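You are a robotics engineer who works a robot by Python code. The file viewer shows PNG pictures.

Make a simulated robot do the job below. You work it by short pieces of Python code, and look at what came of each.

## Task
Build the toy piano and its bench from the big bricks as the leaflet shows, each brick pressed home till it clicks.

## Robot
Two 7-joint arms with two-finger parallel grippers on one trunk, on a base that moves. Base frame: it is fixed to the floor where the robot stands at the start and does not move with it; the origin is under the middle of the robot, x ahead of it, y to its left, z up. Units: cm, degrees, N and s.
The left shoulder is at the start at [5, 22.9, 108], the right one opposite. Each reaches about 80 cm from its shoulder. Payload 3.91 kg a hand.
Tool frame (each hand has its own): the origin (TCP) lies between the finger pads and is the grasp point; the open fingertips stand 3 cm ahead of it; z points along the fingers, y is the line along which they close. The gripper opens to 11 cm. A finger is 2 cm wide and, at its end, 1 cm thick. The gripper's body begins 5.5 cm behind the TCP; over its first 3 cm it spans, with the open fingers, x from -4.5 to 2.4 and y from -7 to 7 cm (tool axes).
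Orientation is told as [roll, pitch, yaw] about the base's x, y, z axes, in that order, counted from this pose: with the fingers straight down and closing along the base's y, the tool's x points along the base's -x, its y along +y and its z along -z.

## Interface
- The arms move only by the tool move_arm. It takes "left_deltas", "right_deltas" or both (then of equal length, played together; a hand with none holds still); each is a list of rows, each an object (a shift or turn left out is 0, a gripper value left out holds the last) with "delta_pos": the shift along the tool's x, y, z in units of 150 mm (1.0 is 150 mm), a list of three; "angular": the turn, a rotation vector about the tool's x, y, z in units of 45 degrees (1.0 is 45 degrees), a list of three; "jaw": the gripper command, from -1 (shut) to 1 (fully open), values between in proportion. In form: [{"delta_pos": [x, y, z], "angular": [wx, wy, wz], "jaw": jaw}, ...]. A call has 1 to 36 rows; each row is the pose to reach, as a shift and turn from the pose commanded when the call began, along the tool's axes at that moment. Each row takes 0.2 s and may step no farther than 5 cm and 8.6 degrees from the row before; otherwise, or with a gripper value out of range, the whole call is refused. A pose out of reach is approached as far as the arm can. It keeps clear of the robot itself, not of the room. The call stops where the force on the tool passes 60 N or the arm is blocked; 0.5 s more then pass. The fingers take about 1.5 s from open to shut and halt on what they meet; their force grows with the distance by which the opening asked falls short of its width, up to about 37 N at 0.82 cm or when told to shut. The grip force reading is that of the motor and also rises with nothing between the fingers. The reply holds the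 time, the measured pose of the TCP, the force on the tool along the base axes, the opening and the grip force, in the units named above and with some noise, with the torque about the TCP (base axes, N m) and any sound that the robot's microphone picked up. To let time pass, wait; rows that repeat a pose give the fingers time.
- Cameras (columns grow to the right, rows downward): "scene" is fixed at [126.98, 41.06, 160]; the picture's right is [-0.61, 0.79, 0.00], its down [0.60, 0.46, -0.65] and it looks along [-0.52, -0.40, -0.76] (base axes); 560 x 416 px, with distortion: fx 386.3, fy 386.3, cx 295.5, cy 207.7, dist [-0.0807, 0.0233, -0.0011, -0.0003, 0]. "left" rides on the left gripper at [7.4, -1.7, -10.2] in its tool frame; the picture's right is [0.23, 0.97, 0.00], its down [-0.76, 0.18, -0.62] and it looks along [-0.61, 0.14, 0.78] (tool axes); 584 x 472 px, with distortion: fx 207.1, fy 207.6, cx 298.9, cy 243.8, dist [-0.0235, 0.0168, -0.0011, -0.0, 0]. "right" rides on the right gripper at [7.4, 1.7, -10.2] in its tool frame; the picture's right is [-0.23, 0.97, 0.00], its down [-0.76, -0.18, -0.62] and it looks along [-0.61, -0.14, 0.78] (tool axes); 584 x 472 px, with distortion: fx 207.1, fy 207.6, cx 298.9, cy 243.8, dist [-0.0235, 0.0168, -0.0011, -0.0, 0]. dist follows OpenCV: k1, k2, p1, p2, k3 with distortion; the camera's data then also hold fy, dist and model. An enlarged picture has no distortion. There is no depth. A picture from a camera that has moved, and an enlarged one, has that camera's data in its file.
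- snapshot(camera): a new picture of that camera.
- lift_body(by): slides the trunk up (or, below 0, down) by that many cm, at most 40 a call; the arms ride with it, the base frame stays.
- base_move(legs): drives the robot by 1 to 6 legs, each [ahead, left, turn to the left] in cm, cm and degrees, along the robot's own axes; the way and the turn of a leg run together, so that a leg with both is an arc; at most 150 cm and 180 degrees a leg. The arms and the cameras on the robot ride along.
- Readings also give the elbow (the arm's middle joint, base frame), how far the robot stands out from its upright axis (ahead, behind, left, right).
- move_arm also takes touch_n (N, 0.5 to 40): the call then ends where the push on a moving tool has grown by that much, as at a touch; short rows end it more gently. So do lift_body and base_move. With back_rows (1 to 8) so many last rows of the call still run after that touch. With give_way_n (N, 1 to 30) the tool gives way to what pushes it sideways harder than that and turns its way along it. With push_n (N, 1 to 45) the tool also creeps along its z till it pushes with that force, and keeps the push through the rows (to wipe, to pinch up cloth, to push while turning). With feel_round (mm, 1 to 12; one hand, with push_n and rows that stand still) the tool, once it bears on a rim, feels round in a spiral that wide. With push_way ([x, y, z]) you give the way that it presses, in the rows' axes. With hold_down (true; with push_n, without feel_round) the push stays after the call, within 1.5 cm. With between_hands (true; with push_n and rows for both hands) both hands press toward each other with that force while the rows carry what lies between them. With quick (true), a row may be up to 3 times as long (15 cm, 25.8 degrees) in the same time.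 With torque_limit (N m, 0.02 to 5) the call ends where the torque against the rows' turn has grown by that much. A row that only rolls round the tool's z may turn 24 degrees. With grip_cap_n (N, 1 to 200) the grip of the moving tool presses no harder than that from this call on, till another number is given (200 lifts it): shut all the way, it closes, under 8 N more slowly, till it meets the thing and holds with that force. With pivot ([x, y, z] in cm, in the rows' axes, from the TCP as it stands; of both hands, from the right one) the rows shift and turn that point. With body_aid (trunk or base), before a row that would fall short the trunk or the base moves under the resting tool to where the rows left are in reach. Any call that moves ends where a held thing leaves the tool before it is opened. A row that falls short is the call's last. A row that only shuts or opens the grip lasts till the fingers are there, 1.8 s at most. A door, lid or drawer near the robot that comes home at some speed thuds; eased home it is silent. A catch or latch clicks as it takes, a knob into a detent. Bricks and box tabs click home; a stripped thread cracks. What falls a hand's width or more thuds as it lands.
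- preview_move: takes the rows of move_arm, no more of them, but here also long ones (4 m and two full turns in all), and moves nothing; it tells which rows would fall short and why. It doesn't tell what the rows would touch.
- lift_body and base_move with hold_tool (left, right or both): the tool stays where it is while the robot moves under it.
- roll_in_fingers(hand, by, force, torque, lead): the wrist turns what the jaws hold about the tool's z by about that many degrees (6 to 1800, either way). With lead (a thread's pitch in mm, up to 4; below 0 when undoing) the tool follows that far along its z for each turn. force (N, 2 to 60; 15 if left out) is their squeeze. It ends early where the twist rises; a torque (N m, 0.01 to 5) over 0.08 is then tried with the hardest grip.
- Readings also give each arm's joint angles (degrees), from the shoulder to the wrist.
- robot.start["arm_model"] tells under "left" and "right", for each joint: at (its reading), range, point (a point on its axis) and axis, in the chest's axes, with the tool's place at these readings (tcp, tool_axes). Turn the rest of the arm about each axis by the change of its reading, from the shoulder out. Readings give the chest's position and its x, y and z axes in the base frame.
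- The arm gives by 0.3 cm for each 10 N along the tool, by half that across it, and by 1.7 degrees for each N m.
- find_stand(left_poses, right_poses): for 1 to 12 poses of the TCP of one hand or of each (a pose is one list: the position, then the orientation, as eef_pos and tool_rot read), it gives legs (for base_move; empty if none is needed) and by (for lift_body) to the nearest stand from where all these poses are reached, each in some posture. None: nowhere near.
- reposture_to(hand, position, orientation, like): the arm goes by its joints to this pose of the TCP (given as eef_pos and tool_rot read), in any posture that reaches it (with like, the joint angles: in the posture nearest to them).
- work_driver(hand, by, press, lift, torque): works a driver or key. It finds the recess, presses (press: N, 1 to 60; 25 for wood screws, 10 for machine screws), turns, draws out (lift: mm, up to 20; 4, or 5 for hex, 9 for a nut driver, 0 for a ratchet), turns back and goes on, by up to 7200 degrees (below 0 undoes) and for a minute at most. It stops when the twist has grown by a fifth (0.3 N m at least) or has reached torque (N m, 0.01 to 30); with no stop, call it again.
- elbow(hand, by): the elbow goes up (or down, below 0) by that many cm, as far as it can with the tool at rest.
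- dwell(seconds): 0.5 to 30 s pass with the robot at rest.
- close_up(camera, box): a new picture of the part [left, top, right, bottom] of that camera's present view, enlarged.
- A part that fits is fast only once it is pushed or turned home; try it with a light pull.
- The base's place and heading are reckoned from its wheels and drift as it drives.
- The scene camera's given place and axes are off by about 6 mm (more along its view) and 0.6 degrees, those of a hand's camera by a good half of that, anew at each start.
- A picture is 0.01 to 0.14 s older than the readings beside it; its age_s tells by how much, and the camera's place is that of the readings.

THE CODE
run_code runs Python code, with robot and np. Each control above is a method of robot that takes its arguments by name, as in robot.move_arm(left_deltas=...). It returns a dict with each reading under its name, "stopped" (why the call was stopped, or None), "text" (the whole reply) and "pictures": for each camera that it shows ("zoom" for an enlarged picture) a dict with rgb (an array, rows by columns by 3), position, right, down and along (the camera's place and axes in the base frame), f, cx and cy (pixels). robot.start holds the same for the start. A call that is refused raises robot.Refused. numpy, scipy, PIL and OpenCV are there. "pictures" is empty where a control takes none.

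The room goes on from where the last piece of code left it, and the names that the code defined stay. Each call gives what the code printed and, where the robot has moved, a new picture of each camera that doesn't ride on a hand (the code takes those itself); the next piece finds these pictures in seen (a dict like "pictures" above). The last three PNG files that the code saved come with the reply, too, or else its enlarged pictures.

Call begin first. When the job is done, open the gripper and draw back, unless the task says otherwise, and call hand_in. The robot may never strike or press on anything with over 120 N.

Request:
begin()

```text
The code runs in /workdir/runs/start0.
time_s: 0.0
left_eef_pos: [42.12, 28.1, 107.54]
left_tool_rot: [0.0, 0.0, 0.1]
left_contact_force: [0.2, 0.8, 0.2]
left_torque: [-0.03, -0.01, 0.02]
left_gripper_width: 10.99
left_gripper_force: 0.1
left_joint angles: [104.9, 55.9, -74.5, 101.3, -75.1, 115.2, -130.0]
left_elbow: [23.42, 47.54, 113.44]
right_eef_pos: [34.4, -7.56, 108.06]
right_tool_rot: [0.0, 0.0, 0.0]
right_contact_force: [-0.3, -0.4, 0.4]
right_torque: [0.02, 0.0, -0.02]
right_gripper_width: 10.99
right_gripper_force: 0.0
right_joint angles: [99.4, 25.0, -63.2, 110.1, -69.8, 115.2, -88.4]
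right_elbow: [33.22, -34.48, 113.4]
trunk travel left (down, up): [-30.0, 20.3]
robot x, y, heading: [-0.1, -0.11, 0.0]
stands out: [46.8, 29.5, 54.3, 41.0]
chest position: [-0.02, -0.07, 108.07]
chest axes: [[1.0, 0.0, 0.0], [0.0, 1.0, 0.0], [0.0, 0.0, 1.0]]
at 0 s; pictures: scene
```

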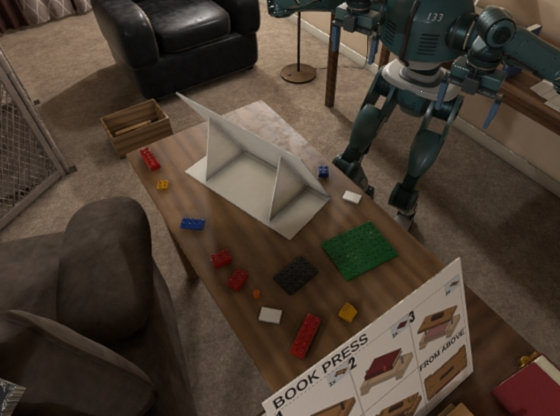

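```python
from PIL import Image
import numpy as np, json
print(robot.start.keys())
for k,v in robot.start.items():
    if k not in('pictures',): print(k, v)
def save(rgb,name,scale=1):
    im=Image.fromarray(np.asarray(rgb).astype(np.uint8))
    if scale!=1: im=im.resize((int(im.width*scale),int(im.height*scale)),Image.LANCZOS)
    im.save(name)
for c in ['left','right','scene']:
    r=robot.snapshot(camera=c)
    p=r['pictures'][c]
    print({k:v for k,v in p.items() if k!='rgb'})
    save(p['rgb'],c+'.png',2)
```

```text
dict_keys(['stopped', 'text', 'time_s', 'left_eef_pos', 'left_tool_rot', 'left_contact_force', 'left_torque', 'left_gripper_width', 'left_gripper_force', 'left_joint angles', 'left_elbow', 'right_eef_pos', 'right_tool_rot', 'right_contact_force', 'right_torque', 'right_gripper_width', 'right_gripper_force', 'right_joint angles', 'right_elbow', 'trunk travel left (down, up)', 'robot x, y, heading', 'stands out', 'chest position', 'chest axes', 'pictures', 'arm_model'])
stopped None
text time_s: 0.0
left_eef_pos: [42.12, 28.1, 107.54]
left_tool_rot: [0.0, 0.0, 0.1]
left_contact_force: [0.2, 0.8, 0.2]
left_torque: [-0.03, -0.01, 0.02]
left_gripper_width: 10.99
left_gripper_force: 0.1
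left_joint angles: [104.9, 55.9, -74.5, 101.3, -75.1, 115.2, -130.0]
left_elbow: [23.42, 47.54, 113.44]
right_eef_pos: [34.4, -7.56, 108.06]
right_tool_rot: [0.0, 0.0, 0.0]
right_contact_force: [-0.3, -0.4, 0.4]
right_torque: [0.02, 0.0, -0.02]
right_gripper_width: 10.99
right_gripper_force: 0.0
right_joint angles: [99.4, 25.0, -63.2, 110.1, -69.8, 115.2, -88.4]
right_elbow: [33.22, -34.48, 113.4]
trunk travel left (down, up): [-30.0, 20.3]
robot x, y, heading: [-0.1, -0.11, 0.0]
stands out: [46.8, 29.5, 54.3, 41.0]
chest position: [-0.02, -0.07, 108.07]
chest axes: [[1.0, 0.0, 0.0], [0.0, 1.0, 0.0], [0.0, 0.0, 1.0]]
time_s 0.0
left_eef_pos [42.12, 28.1, 107.54]
left_tool_rot [0.0, 0.0, 0.1]
left_contact_force [0.2, 0.8, 0.2]
left_torque [-0.03, -0.01, 0.02]
left_gripper_width 10.99
left_gripper_force 0.1
left_joint angles [104.9, 55.9, -74.5, 101.3, -75.1, 115.2, -130.0]
left_elbow [23.42, 47.54, 113.44]
right_eef_pos [34.4, -7.56, 108.06]
right_tool_rot [0.0, 0.0, 0.0]
right_contact_force [-0.3, -0.4, 0.4]
right_torque [0.02, 0.0, -0.02]
right_gripper_width 10.99
right_gripper_force 0.0
right_joint angles [99.4, 25.0, -63.2, 110.1, -69.8, 115.2, -88.4]
right_elbow [33.22, -34.48, 113.4]
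trunk travel left (down, up) [-30.0, 20.3]
robot x, y, heading [-0.1, -0.11, 0.0]
stands out [46.8, 29.5, 54.3, 41.0]
chest position [-0.02, -0.07, 108.07]
chest axes [[1.0, 0.0, 0.0], [0.0, 1.0, 0.0], [0.0, 0.0, 1.0]]
arm_model {'left': {'at': [104.87, 55.88, -74.53, 101.34, -75.14, 115.16, -129.99], 'range': [[-66.0, 170.0], [-23.0, 147.0], [-147.0, 147.0], [2.0, 144.0], [-164.0, 164.0], [-115.0, 115.0], [-172.0, 172.0]], 'point': [[5.0, 16.46, 0.0], [5.0, 22.9, 0.0], [10.04, 30.6, 1.34], [23.21, 47.48, 5.39], [30.14, 42.24, 9.93], [42.02, 28.11, 18.61], [42.02, 28.11, 13.11]], 'axis': [[0.0, -1.0, 0.0], [-0.2566, 0.0, 0.9665], [-0.5421, -0.8279, -0.1439], [0.4608, -0.1496, -0.8748], [-0.5824, 0.6928, -0.4252], [0.7655, 0.6434, -0.0001], [0.0, 0.0001, 1.0]], 'slides': [False, False, False, False, False, False, False], 'tcp': [42.02, 28.11, -0.39], 'tool_axes': [[-1.0, -0.001, 0.0], [-0.001, 1.0, -0.0001], [0.0, -0.0001, -1.0]]}, 'right': {'at': [99.39, 25.03, -63.17, 110.06, -69.75, 115.16, -88.36], 'range': [[-66.0, 170.0], [-23.0, 147.0], [-147.0, 147.0], [2.0, 144.0], [-164.0, 164.0], [-115.0, 115.0], [-172.0, 172.0]], 'point': [[5.0, -16.46, 0.0], [5.0, -22.9, 0.0], [13.31, -26.84, 1.37], [33.31, -34.4, 5.6], [34.95, -25.96, 10.31], [34.42, -7.5, 18.98], [34.41, -7.5, 13.48]], 'axis': [[0.0, -1.0, 0.0], [0.1632, 0.0, -0.9866], [0.8939, -0.4231, 0.1478], [-0.334, -0.4089, 0.8493], [-0.0259, 0.9046, 0.4254], [-0.9996, -0.0288, 0.0005], [-0.0005, 0.0002, -1.0]], 'slides': [False, False, False, False, False, False, False], 'tcp': [34.41, -7.5, -0.02], 'tool_axes': [[-1.0, -0.0001, 0.0005], [-0.0001, 1.0, 0.0002], [-0.0005, 0.0002, -1.0]]}}
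{'position': array([ 34.57,  26.37, 117.77]), 'right': array([-0.2281,  0.9736, -0.001 ]), 'down': array([0.7614, 0.179 , 0.6231]), 'along': array([ 0.6068,  0.1415, -0.7822]), 'f': 207.1, 'cx': 298.9, 'cy': 243.8, 'fy': 207.6, 'dist': array([-0.0235,  0.0168, -0.0011, -0.    ,  0.    ]), 'model': 'radial', 'age_s': 0.029}
{'position': array([ 26.99,  -5.76, 118.27]), 'right': array([0.2263, 0.9741, 0.0014]), 'down': array([ 0.7618, -0.1779,  0.6229]), 'along': array([ 0.6069, -0.1399, -0.7823]), 'f': 207.1, 'cx': 298.9, 'cy': 243.8, 'fy': 207.6, 'dist': array([-0.0235,  0.0168, -0.0011, -0.    ,  0.    ]), 'model': 'radial', 'age_s': 0.034}
{'position': array([126.98,  41.06, 160.  ]), 'right': array([-0.6095,  0.7928,  0.    ]), 'down': array([ 0.6016,  0.4624, -0.6513]), 'along': array([-0.5164, -0.397 , -0.7588]), 'f': 386.3, 'cx': 295.5, 'cy': 207.7, 'fy': 386.3, 'dist': array([-0.0807,  0.0233, -0.0011, -0.0003,  0.    ]), 'model': 'radial', 'age_s': 0.027}
at 0 s; pictures: left.png, right.png, scene.png
```

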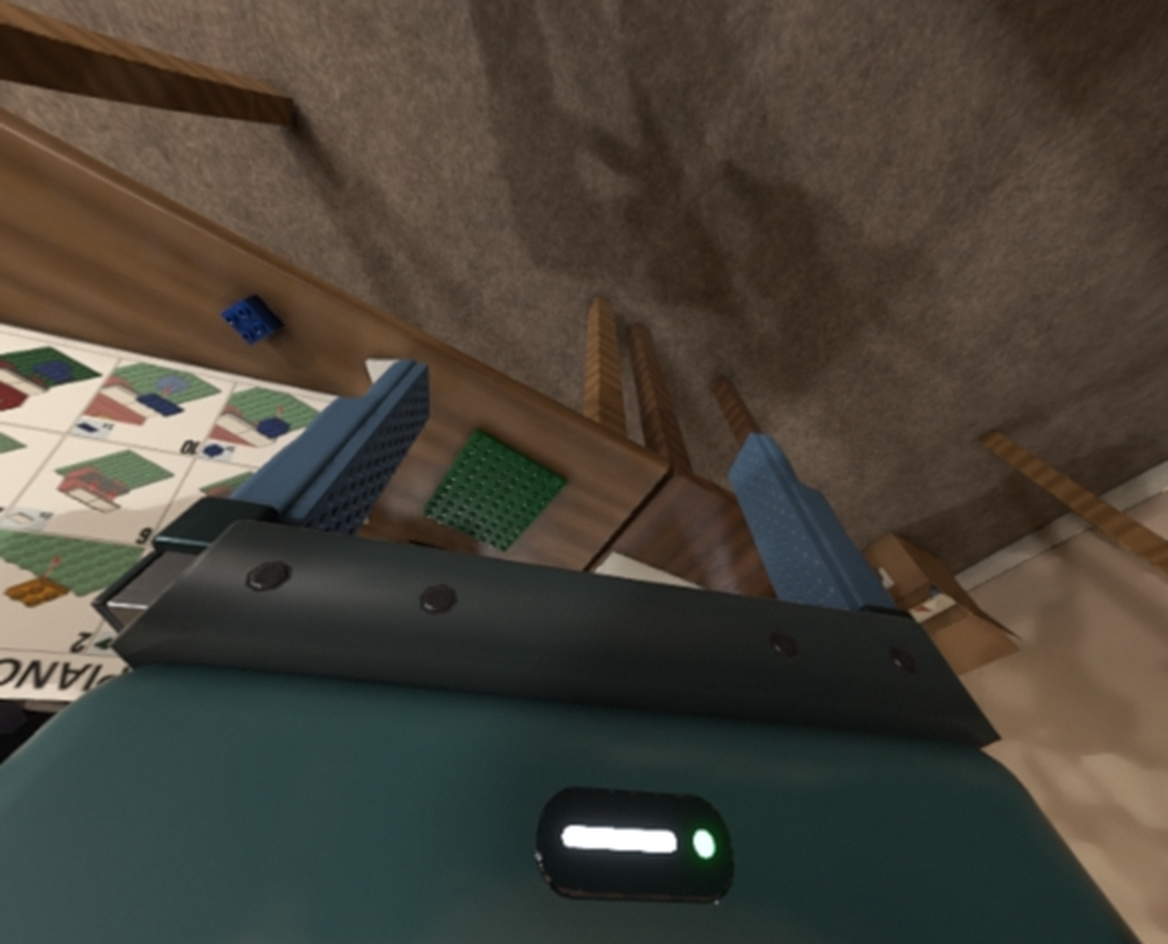

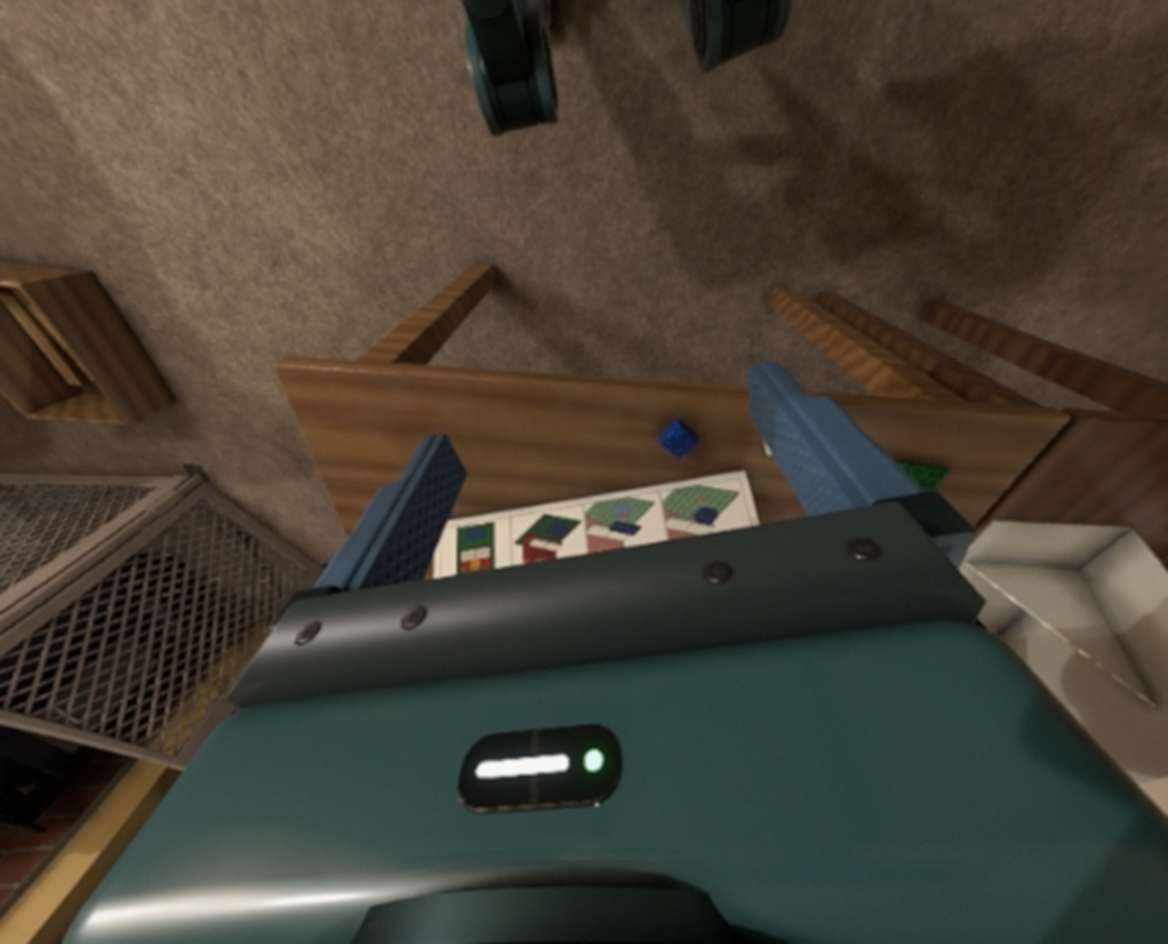

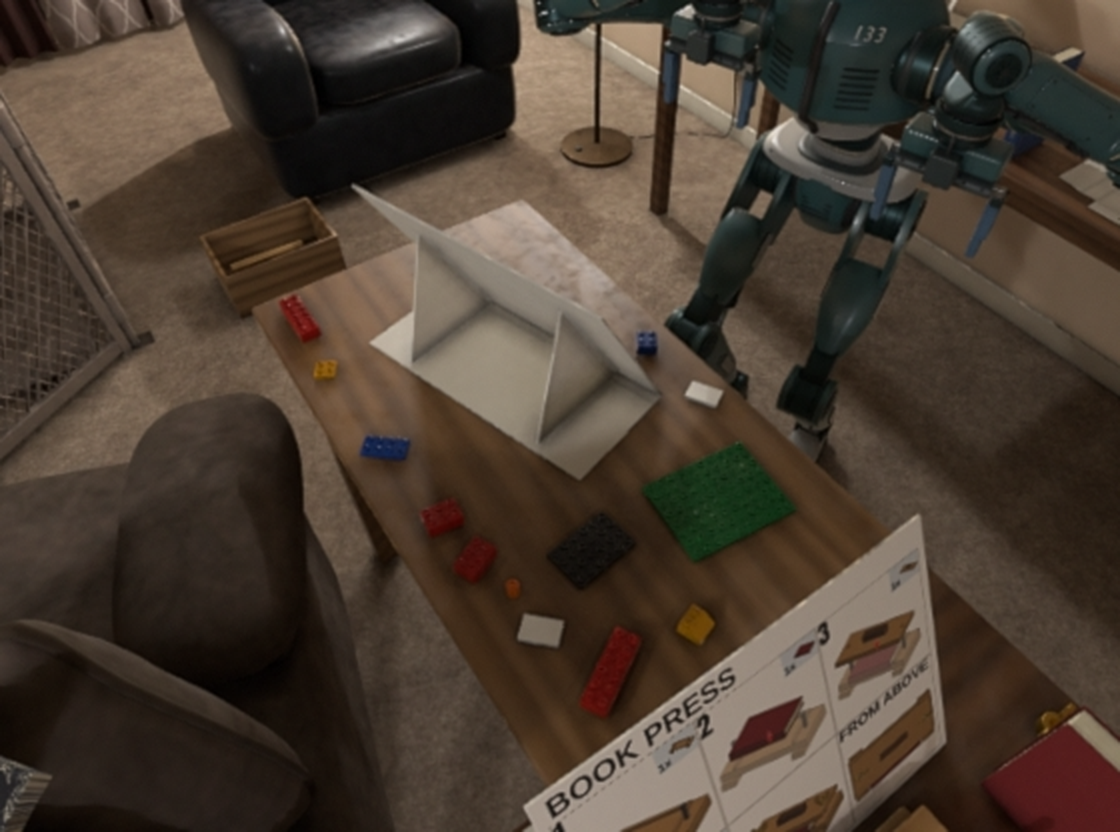

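```python
import cv2, time
from scipy.spatial.transform import Rotation as Rot
R0=np.diag([-1.,1.,-1.])
def rpy2R(rpy): return Rot.from_euler('xyz',rpy,degrees=True).as_matrix()@R0
def R2rpy(R): return Rot.from_matrix(R@R0.T).as_euler('xyz',degrees=True)
def camK(p): return np.array([[p['f'],0,p['cx']],[0,p.get('fy',p['f']),p['cy']],[0,0,1.]])
def camR(p): return np.array([p['right'],p['down'],p['along']],float)
def camD(p):
    d=p.get('dist',None)
    return np.zeros(5) if d is None else np.array(d,float)
def ray(p,uv):
    n=cv2.undistortPoints(np.array([[uv]],float),camK(p),camD(p))[0,0]
    d=camR(p).T@np.array([n[0],n[1],1.]); return np.array(p['position'],float),d/np.linalg.norm(d)
def onz(p,uv,z):
    o,d=ray(p,uv); return o+d*(z-o[2])/d[2]
def proj(p,X):
    X=np.atleast_2d(np.array(X,float)); Xc=(X-np.array(p['position']))@camR(p).T
    uv,_=cv2.projectPoints(Xc,np.zeros(3),np.zeros(3),camK(p),camD(p)); return uv[:,0]
def tri(obs):
    A=np.zeros((3,3));b=np.zeros(3)
    rs=[ray(p,uv) for p,uv in obs]
    for o,d in rs:
        M=np.eye(3)-np.outer(d,d);A+=M;b+=M@o
    X=np.linalg.solve(A,b)
    return X,[round(float(np.linalg.norm(np.cross(X-o,d))),2) for o,d in rs]
def snap(c):
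    return robot.snapshot(camera=c)['pictures'][c]
L0,R0p,S0=snap('left'),snap('right'),snap('scene')
print(tri([(L0,(126,160)),(R0p,(339,218.5)),(S0,(323.5,171))]))
print(tri([(L0,(239,215)),(S0,(369,221))]))
print(tri([(L0,(283,240)),(S0,(397,254.5)),(R0p,(474,233))]))
z=robot.close_up(camera='scene',box=[120,130,420,370])
print({k:v for k,v in z['pictures']['zoom'].items() if k!='rgb'}, z['pictures']['zoom']['rgb'].shape)
save(z['pictures']['zoom']['rgb'],'z.png',1.5)
```

```text
(array([53.79436679, -3.17537217, 77.50739046]), [0.3, 0.82, 1.08])
(array([61.71427799, 17.52923878, 76.53241432]), [0.97, 0.97])
(array([66.24532381, 29.20299651, 76.62296215]), [0.46, 1.29, 0.87])
{'position': array([126.98,  41.06, 160.  ]), 'right': array([-0.6095,  0.7928,  0.    ]), 'down': array([ 0.6016,  0.4624, -0.6513]), 'along': array([-0.5164, -0.397 , -0.7588]), 'f': 648.5, 'cx': 324.7, 'cy': 132.5, 'age_s': 0.027} (414, 560, 3)
at 0 s; pictures: z.png
```

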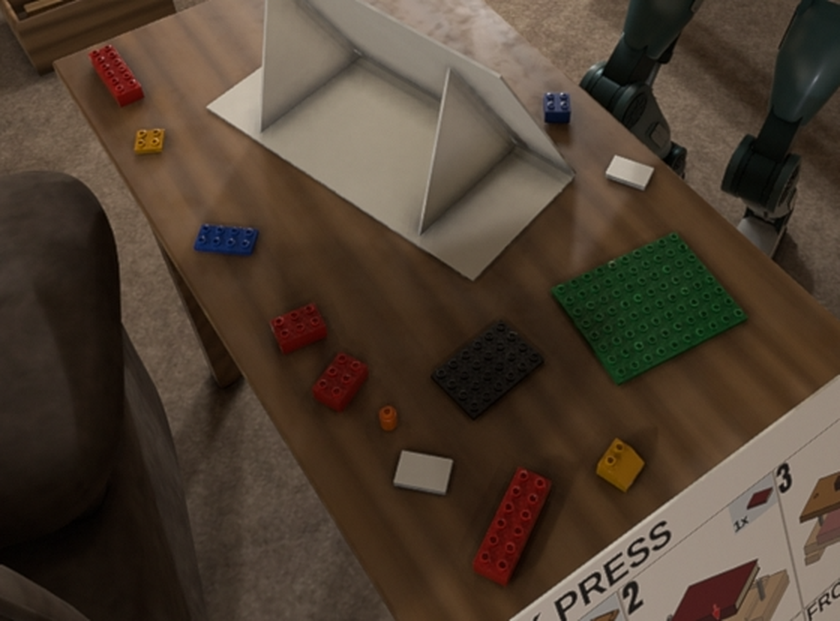

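```python
Z=z['pictures']['zoom']
pts={'red2x6a':(116,73),'yel2x2':(150,140),'blue2x4':(226,238),'red2x3a':(298,326),'red2x3b':(340,378),'orange':(388,415),'white1':(423,470),'red2x6b':(512,522),'yelslope':(620,462),'black':(488,367),'green':(650,305),'white2':(630,171),'blue2x2':(557,104),
'stand_a':(208,106),'stand_b':(473,278),'stand_c':(574,177),'tabcorner':(54,62)}
for k,v in pts.items(): print(k,onz(Z,(v[0]/1.5,v[1]/1.5),77 if 'stand' not in k and 'tab' not in k else 76).round(1))
print('table corner',onz(S0,(260,100),76),onz(S0,(275,390),76),onz(S0,(440,260),76))
print('leaflet top', tri([(S0,(301,160)),(L0,(0,349))]))
for zz in (95,100,105,110):
    print(zz,onz(S0,(176.5,92.5),zz).round(1),onz(S0,(301,160),zz).round(1),'book',onz(S0,(460,258),zz).round(1),onz(S0,(262.5,403),zz).round(1))
print(onz(S0,(473,371),76))
```

```text
red2x6a [ 82.5 -52.3  77. ]
yel2x2 [ 87.6 -39.7  77. ]
blue2x4 [ 92.2 -21.4  77. ]
red2x3a [95.6 -7.2 77. ]
red2x3b [97.4  0.3 77. ]
orange [97.5  6.6 77. ]
white1 [99.8 12.8 77. ]
red2x6b [98.7 22.1 77. ]
yelslope [88.2 26.5 77. ]
black [87.7 10.9 77. ]
green [71.7 19.7 77. ]
white2 [57.1  8.1 77. ]
blue2x2 [53.1 -4.9 77. ]
stand_a [ 78.9 -39.5  76. ]
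stand_b [79.5  2.7 76. ]
stand_c [61.   3.1 76. ]
tabcorner [ 85.5 -61.5  76. ]
table corner [ 35.30876113 -46.41178608  76.        ] [111.77912997  24.03307964  76.        ] [61.1475646  37.79451813 76.        ]
leaflet top (array([ 71.49418449,  -1.76331418, 101.8184259 ]), [4.39, 4.39])
95 [ 68.2 -49.6  95. ] [69.5 -1.4 95. ] book [73.1 41.6 95. ] [117.9  27.6  95. ]
100 [ 72.8 -42.7 100. ] [ 74.    1.9 100. ] book [ 77.3  41.6 100. ] [118.6  28.6 100. ]
105 [ 77.3 -35.7 105. ] [ 78.4   5.2 105. ] book [ 81.4  41.5 105. ] [119.3  29.7 105. ]
110 [ 81.8 -28.7 110. ] [ 82.8   8.4 110. ] book [ 85.5  41.5 110. ] [120.   30.7 110. ]
[83.27507834 55.62128847 76.        ]
at 0 s; pictures: none, as the robot has not moved
```

```python
ST={'last':robot.start}
def rd():
    r=robot.dwell(seconds=0.5); ST['last']=r; return r
def pose(h,r=None):
    r=r or ST['last']; return np.array(r[h+'_eef_pos'],float),rpy2R(r[h+'_tool_rot'])
def mkrows(p0,Ra,way,jaw=None,step=4.0,astep=7.5):
    rows=[];pp,Rp=p0,Ra
    for p1,R1 in way:
        p1=np.array(p1,float)
        rv=Rot.from_matrix(Rp.T@R1).as_rotvec()
        n=max(1,int(np.ceil(max(np.linalg.norm(p1-pp)/step,np.degrees(np.linalg.norm(rv))/astep))))
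        for i in range(1,n+1):
            p=pp+(p1-pp)*i/n; R=Rp@Rot.from_rotvec(rv*i/n).as_matrix()
            row={'delta_pos':(Ra.T@(p-p0)/15).tolist(),'angular':(Rot.from_matrix(Ra.T@R).as_rotvec(degrees=True)/45).tolist()}
            if jaw is not None: row['jaw']=jaw
            rows.append(row)
        pp,Rp=p1,R1
    return rows
def brief(r,h):
    print(h,'t',r['time_s'],'pos',r[h+'_eef_pos'],'rot',r[h+'_tool_rot'],'F',r[h+'_contact_force'],'T',r[h+'_torque'],'w',r[h+'_gripper_width'],'gf',r[h+'_gripper_force'],'stop',r['stopped'])
    extra=[l for l in r['text'].split('\n') if not any(l.startswith(k) for k in('time_s','left_','right_','trunk travel','robot x','stands out','chest '))]
    if extra: print('   ',extra)
def prev(h,pos,rpy):
    p0,Ra=pose(h); R=rpy2R(rpy) if np.ndim(rpy)==1 else rpy
    rows=mkrows(p0,Ra,[(pos,R)],step=400,astep=170)
    r=robot.preview_move(**{h+'_deltas':rows}); return r['text']
def goto(h,pos,rpy,jaw=None,step=4.0,astep=7.5,quiet=False,**kw):
    p0,Ra=pose(h); R=rpy2R(rpy) if np.ndim(rpy)==1 else rpy
    rows=mkrows(p0,Ra,[(pos,R)],jaw,step,astep)
    r=robot.move_arm(**{h+'_deltas':rows},**kw); ST['last']=r
    if not quiet: brief(r,h)
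    return r
print(robot.snapshot(camera='left').keys())
print(prev('right',[46,-20,98],[0,-45,0]))
r=goto('right',[46,-20,98],[0,-45,0])
print(r['text'],r['pictures'].keys())
P=snap('right');save(P['rgb'],'r.png',2)
```

```text
dict_keys(['stopped', 'text', 'taken', 'pictures'])
every row is in reach
right t 1.9 pos [45.93, -19.92, 97.9] rot [-0.1, -45.1, 0.2] F [0.0, 0.3, -0.2] T [-0.03, -0.04, 0.02] w 10.99 gf 0.1 stop None
    ["right joints allow a turn about the tool's z of: [310.0, -90.0]"]
time_s: 1.9
left_eef_pos: [42.12, 28.11, 107.54]
left_tool_rot: [0.0, 0.0, 0.1]
left_contact_force: [-0.8, 0.5, -0.3]
left_torque: [0.0, 0.0, 0.0]
left_gripper_width: 10.99
left_gripper_force: 0.0
left_joint angles: [104.7, 56.0, -74.6, 101.5, -75.2, 115.0, -130.0]
left_elbow: [23.28, 47.48, 113.6]
right_eef_pos: [45.93, -19.92, 97.9]
right_tool_rot: [-0.1, -45.1, 0.2]
right_contact_force: [0.0, 0.3, -0.2]
right_torque: [-0.03, -0.04, 0.02]
right_gripper_width: 10.99
right_gripper_force: 0.1
right_joint angles: [95.5, 58.7, -88.9, 133.3, -127.7, 80.8, -102.6]
right_elbow: [22.51, -48.16, 109.96]
right joints allow a turn about the tool's z of: [310.0, -90.0]
trunk travel left (down, up): [-30.0, 20.3]
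robot x, y, heading: [-0.1, -0.11, 0.0]
stands out: [48.8, 29.5, 54.3, 54.2]
chest position: [0.08, -0.02, 108.11]
chest axes: [[1.0, 0.0, 0.0001], [0.0, 1.0, -0.0001], [-0.0001, 0.0001, 1.0]] dict_keys([])
at 2 s; pictures: scene, r.png
```

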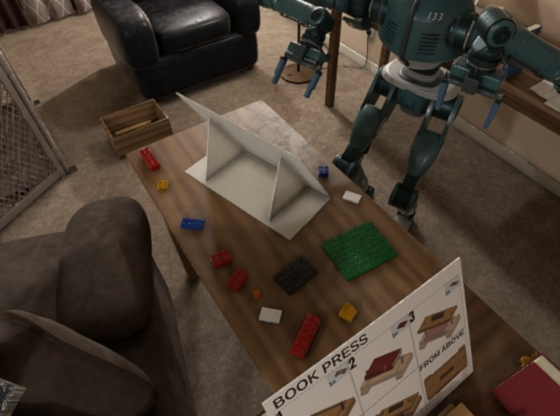

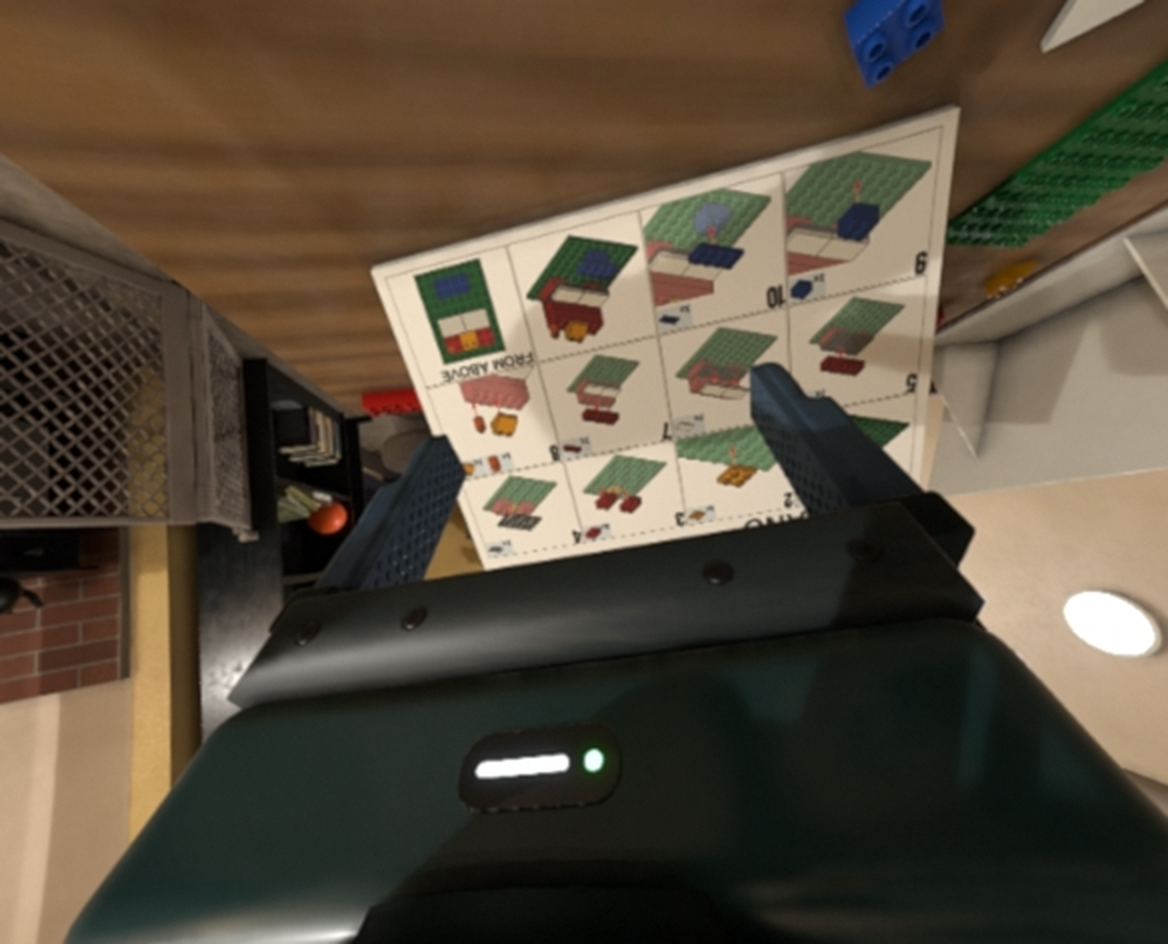

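```python
print(prev('right',[50,-20,108],[0,-62,0]))
r=goto('right',[50,-20,108],[0,-62,0])
P=snap('right');save(P['rgb'][::-1,::-1],'r.png',2)
```

```text
every row is in reach
right t 3.1 pos [50.16, -20.04, 108.14] rot [0.2, -61.6, -0.4] F [-0.6, -0.2, 0.1] T [0.04, -0.02, -0.02] w 10.99 gf 0.1 stop None
    ["right joints allow a turn about the tool's z of: [320.0, -70.0]"]
at 3 s; pictures: scene, r.png
```

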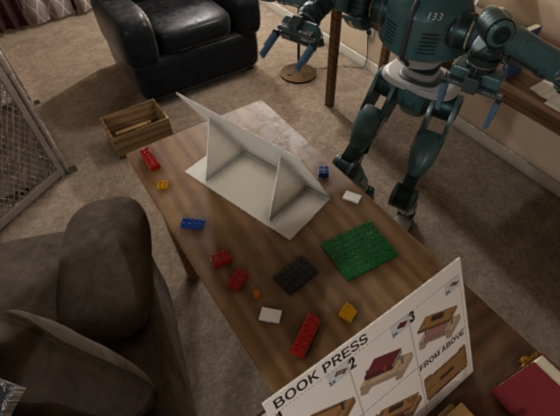

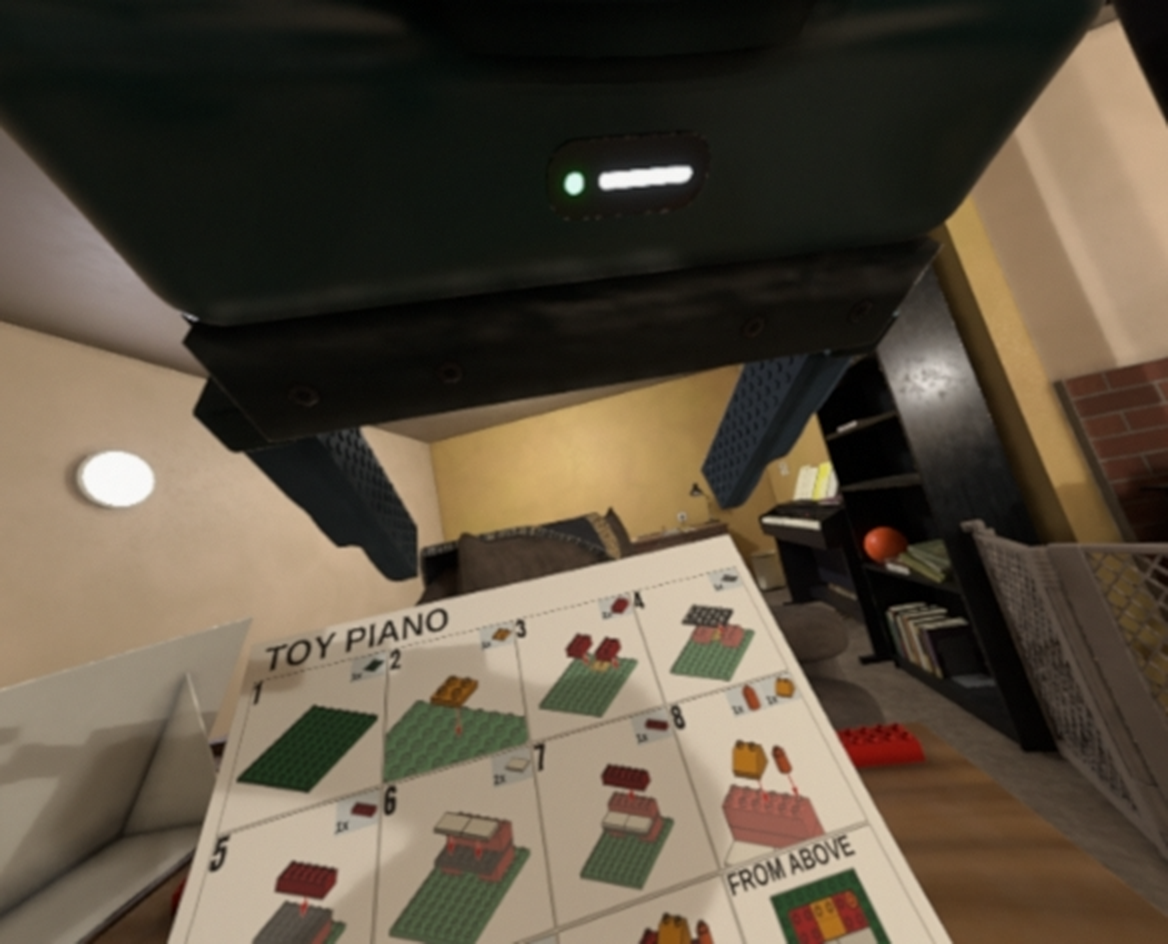

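```python
P1=P
r=goto('right',[48,-19,101],[0,-55,0])
P=snap('right');save(P['rgb'][::-1,::-1],'r.png',2)
```

```text
right t 4.0 pos [48.07, -18.87, 100.84] rot [0.1, -55.4, 0.2] F [0.2, -0.4, 0.3] T [0.01, 0.02, 0.0] w 10.99 gf 0.0 stop None
    ["right joints allow a turn about the tool's z of: [310.0, -100.0]"]
at 4 s; pictures: scene, r.png
```

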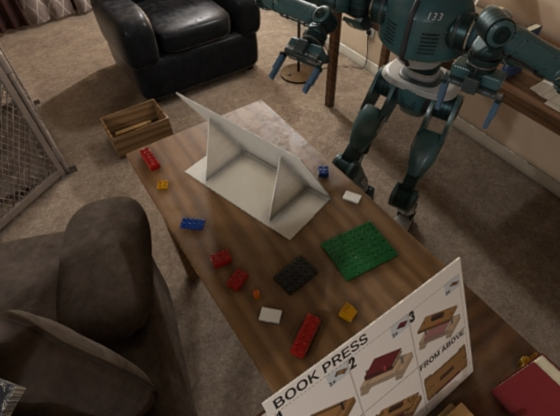

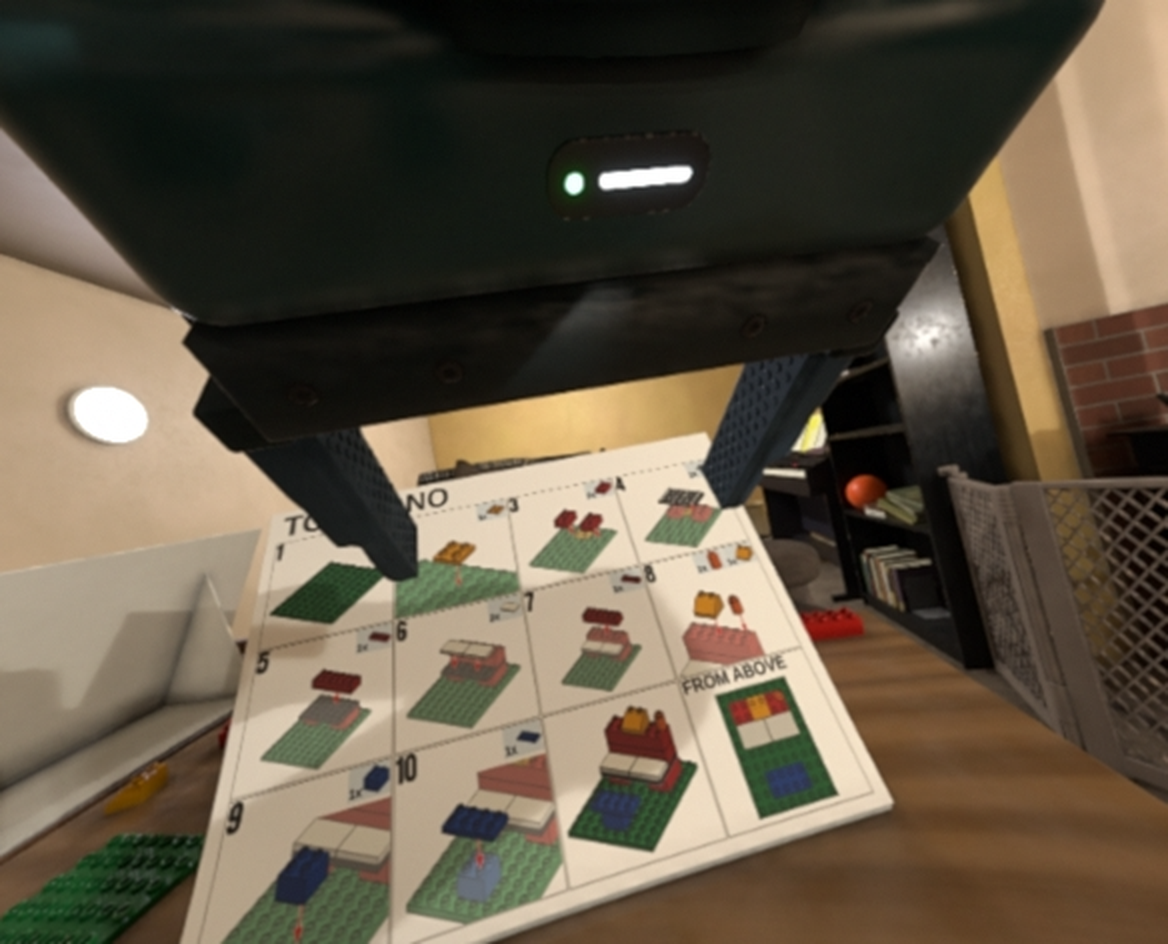

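```python
def fl(u,v): return (583-(u-0.5)/2,471-(v-0.5)/2)
TR,e=tri([(P,fl(706,433)),(P1,fl(728,535)),(S0,(176.5,92.5))]);print(TR,e)
TL,e=tri([(P,fl(271,516)),(P1,fl(245,646))]);print(TL,e)
BR=onz(P,fl(892,803),76.3);print(BR)
ex=np.array([0,-1.,0])
print(onz(P,fl(440,940),76.3), onz(R0p,(373,236),76.3), onz(L0,(170,199),76.3))
def rect(cam,O,ex,ey,w,h,ppc,pic=None,margin=3):
    # O: top-left corner, ex right, ey down
    cs=np.array([O,O+ex*w,O+ey*h,O+ex*w+ey*h])
    if pic is None: pic=snap(cam)
    uv=proj(pic,cs);H,W=pic['rgb'].shape[:2]
    box=[int(max(0,uv[:,0].min()-margin)),int(max(0,uv[:,1].min()-margin)),int(min(W,uv[:,0].max()+margin)),int(min(H,uv[:,1].max()+margin))]
    zz=robot.close_up(camera=cam,box=box)['pictures']['zoom']
    return warp(zz,O,ex,ey,w,h,ppc),zz
def warp(zz,O,ex,ey,w,h,ppc):
    xs,ys=np.meshgrid((np.arange(int(w*ppc))+.5)/ppc,(np.arange(int(h*ppc))+.5)/ppc)
    X=np.array(O)+xs[...,None]*ex+ys[...,None]*ey
    Xc=(X-np.array(zz['position']))@camR(zz).T
    x=Xc[...,0]/Xc[...,2];y=Xc[...,1]/Xc[...,2];k1,k2,p1,p2,k3=camD(zz);r2=x*x+y*y;g=1+k1*r2+k2*r2*r2
    xd=x*g+2*p1*x*y+p2*(r2+2*x*x);yd=y*g+p1*(r2+2*y*y)+2*p2*x*y
    K=camK(zz)
    return cv2.remap(np.ascontiguousarray(zz['rgb']),(K[0,0]*xd+K[0,2]).astype(np.float32),(K[1,1]*yd+K[1,2]).astype(np.float32),cv2.INTER_CUBIC)
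lex=(TR-TL);lex[2]=0;lw=np.linalg.norm(lex);lex/=lw
ley=BR-TR;ley-=lex*(ley@lex);lh=np.linalg.norm(ley);ley/=lh
print(lw,lh,lex,ley)
im,_=rect('right',TR-lex*(lw+1)-ley,lex,ley,lw+2,lh+2,25,P);save(im,'a.png')
```

```text
[ 75.89740641 -37.74405666 102.86702099] [0.26, 0.29, 0.55]
[ 75.56224096   4.70106517 102.39641384] [0.16, 0.16]
[ 60.97819863 -37.44792285  76.3       ]
[61.91364061 -8.59422407 76.3       ] [61.36651745  5.51199996 76.3       ] [61.02212568  3.41875863 76.3       ]
42.446445112725144 30.468109928990977 [ 0.0078962  -0.99996882  0.        ] [-0.48955906 -0.00386577 -0.87196157]
at 4 s; pictures: a.png
```

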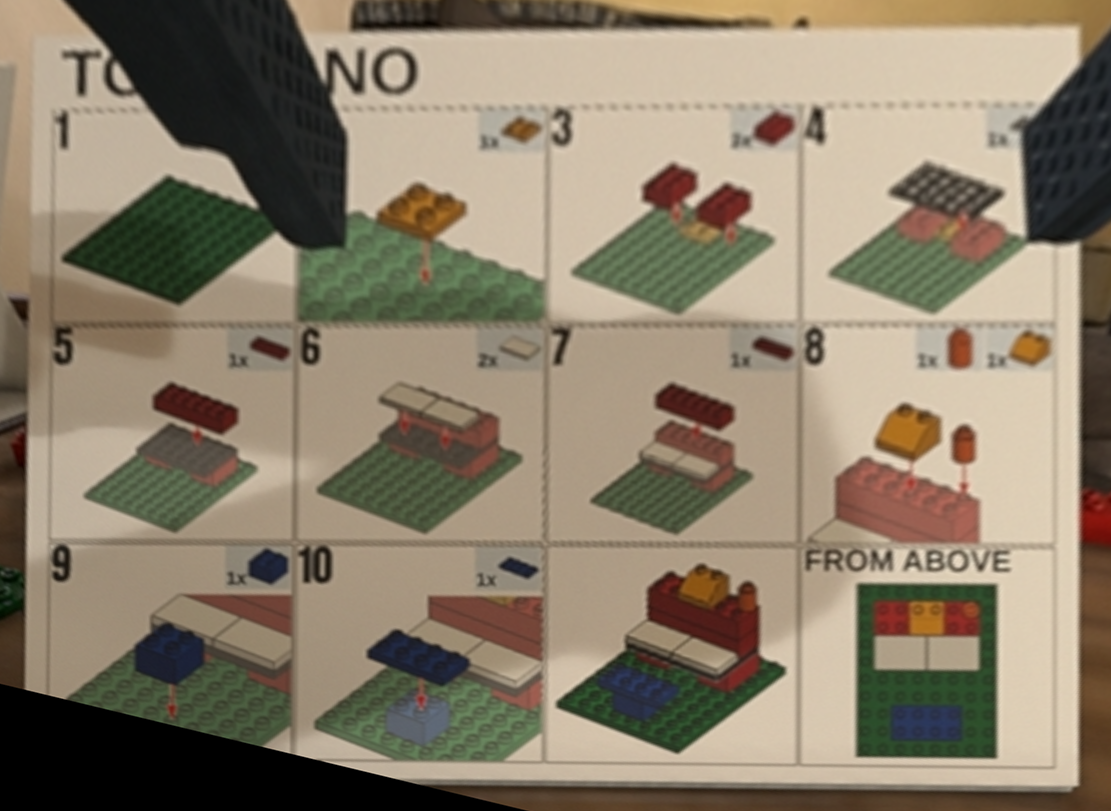

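```python
LO=TR-lex*(lw+1)-ley
def panel(i,pic=None,ppc=70):
    c,rw=(i-1)%4,(i-1)//4
    O=LO+lex*(1.8+c*10.05)+ley*(4.1+rw*8.72)
    return rect('right',O,lex,ley,10.5,9.2,ppc,pic,margin=1)[0]
ims={i:panel(i,P) for i in (2,3,4,5,6,7,8,10,11,12)}
save(np.vstack([np.hstack([ims[2],ims[3]]),np.hstack([ims[4],ims[5]])]),'a.png')
save(np.vstack([np.hstack([ims[6],ims[7]]),np.hstack([ims[8],ims[10]])]),'b.png')
save(np.hstack([ims[11],ims[12]]),'c.png')
```

```text
at 4 s; pictures: a.png, b.png, c.png
```

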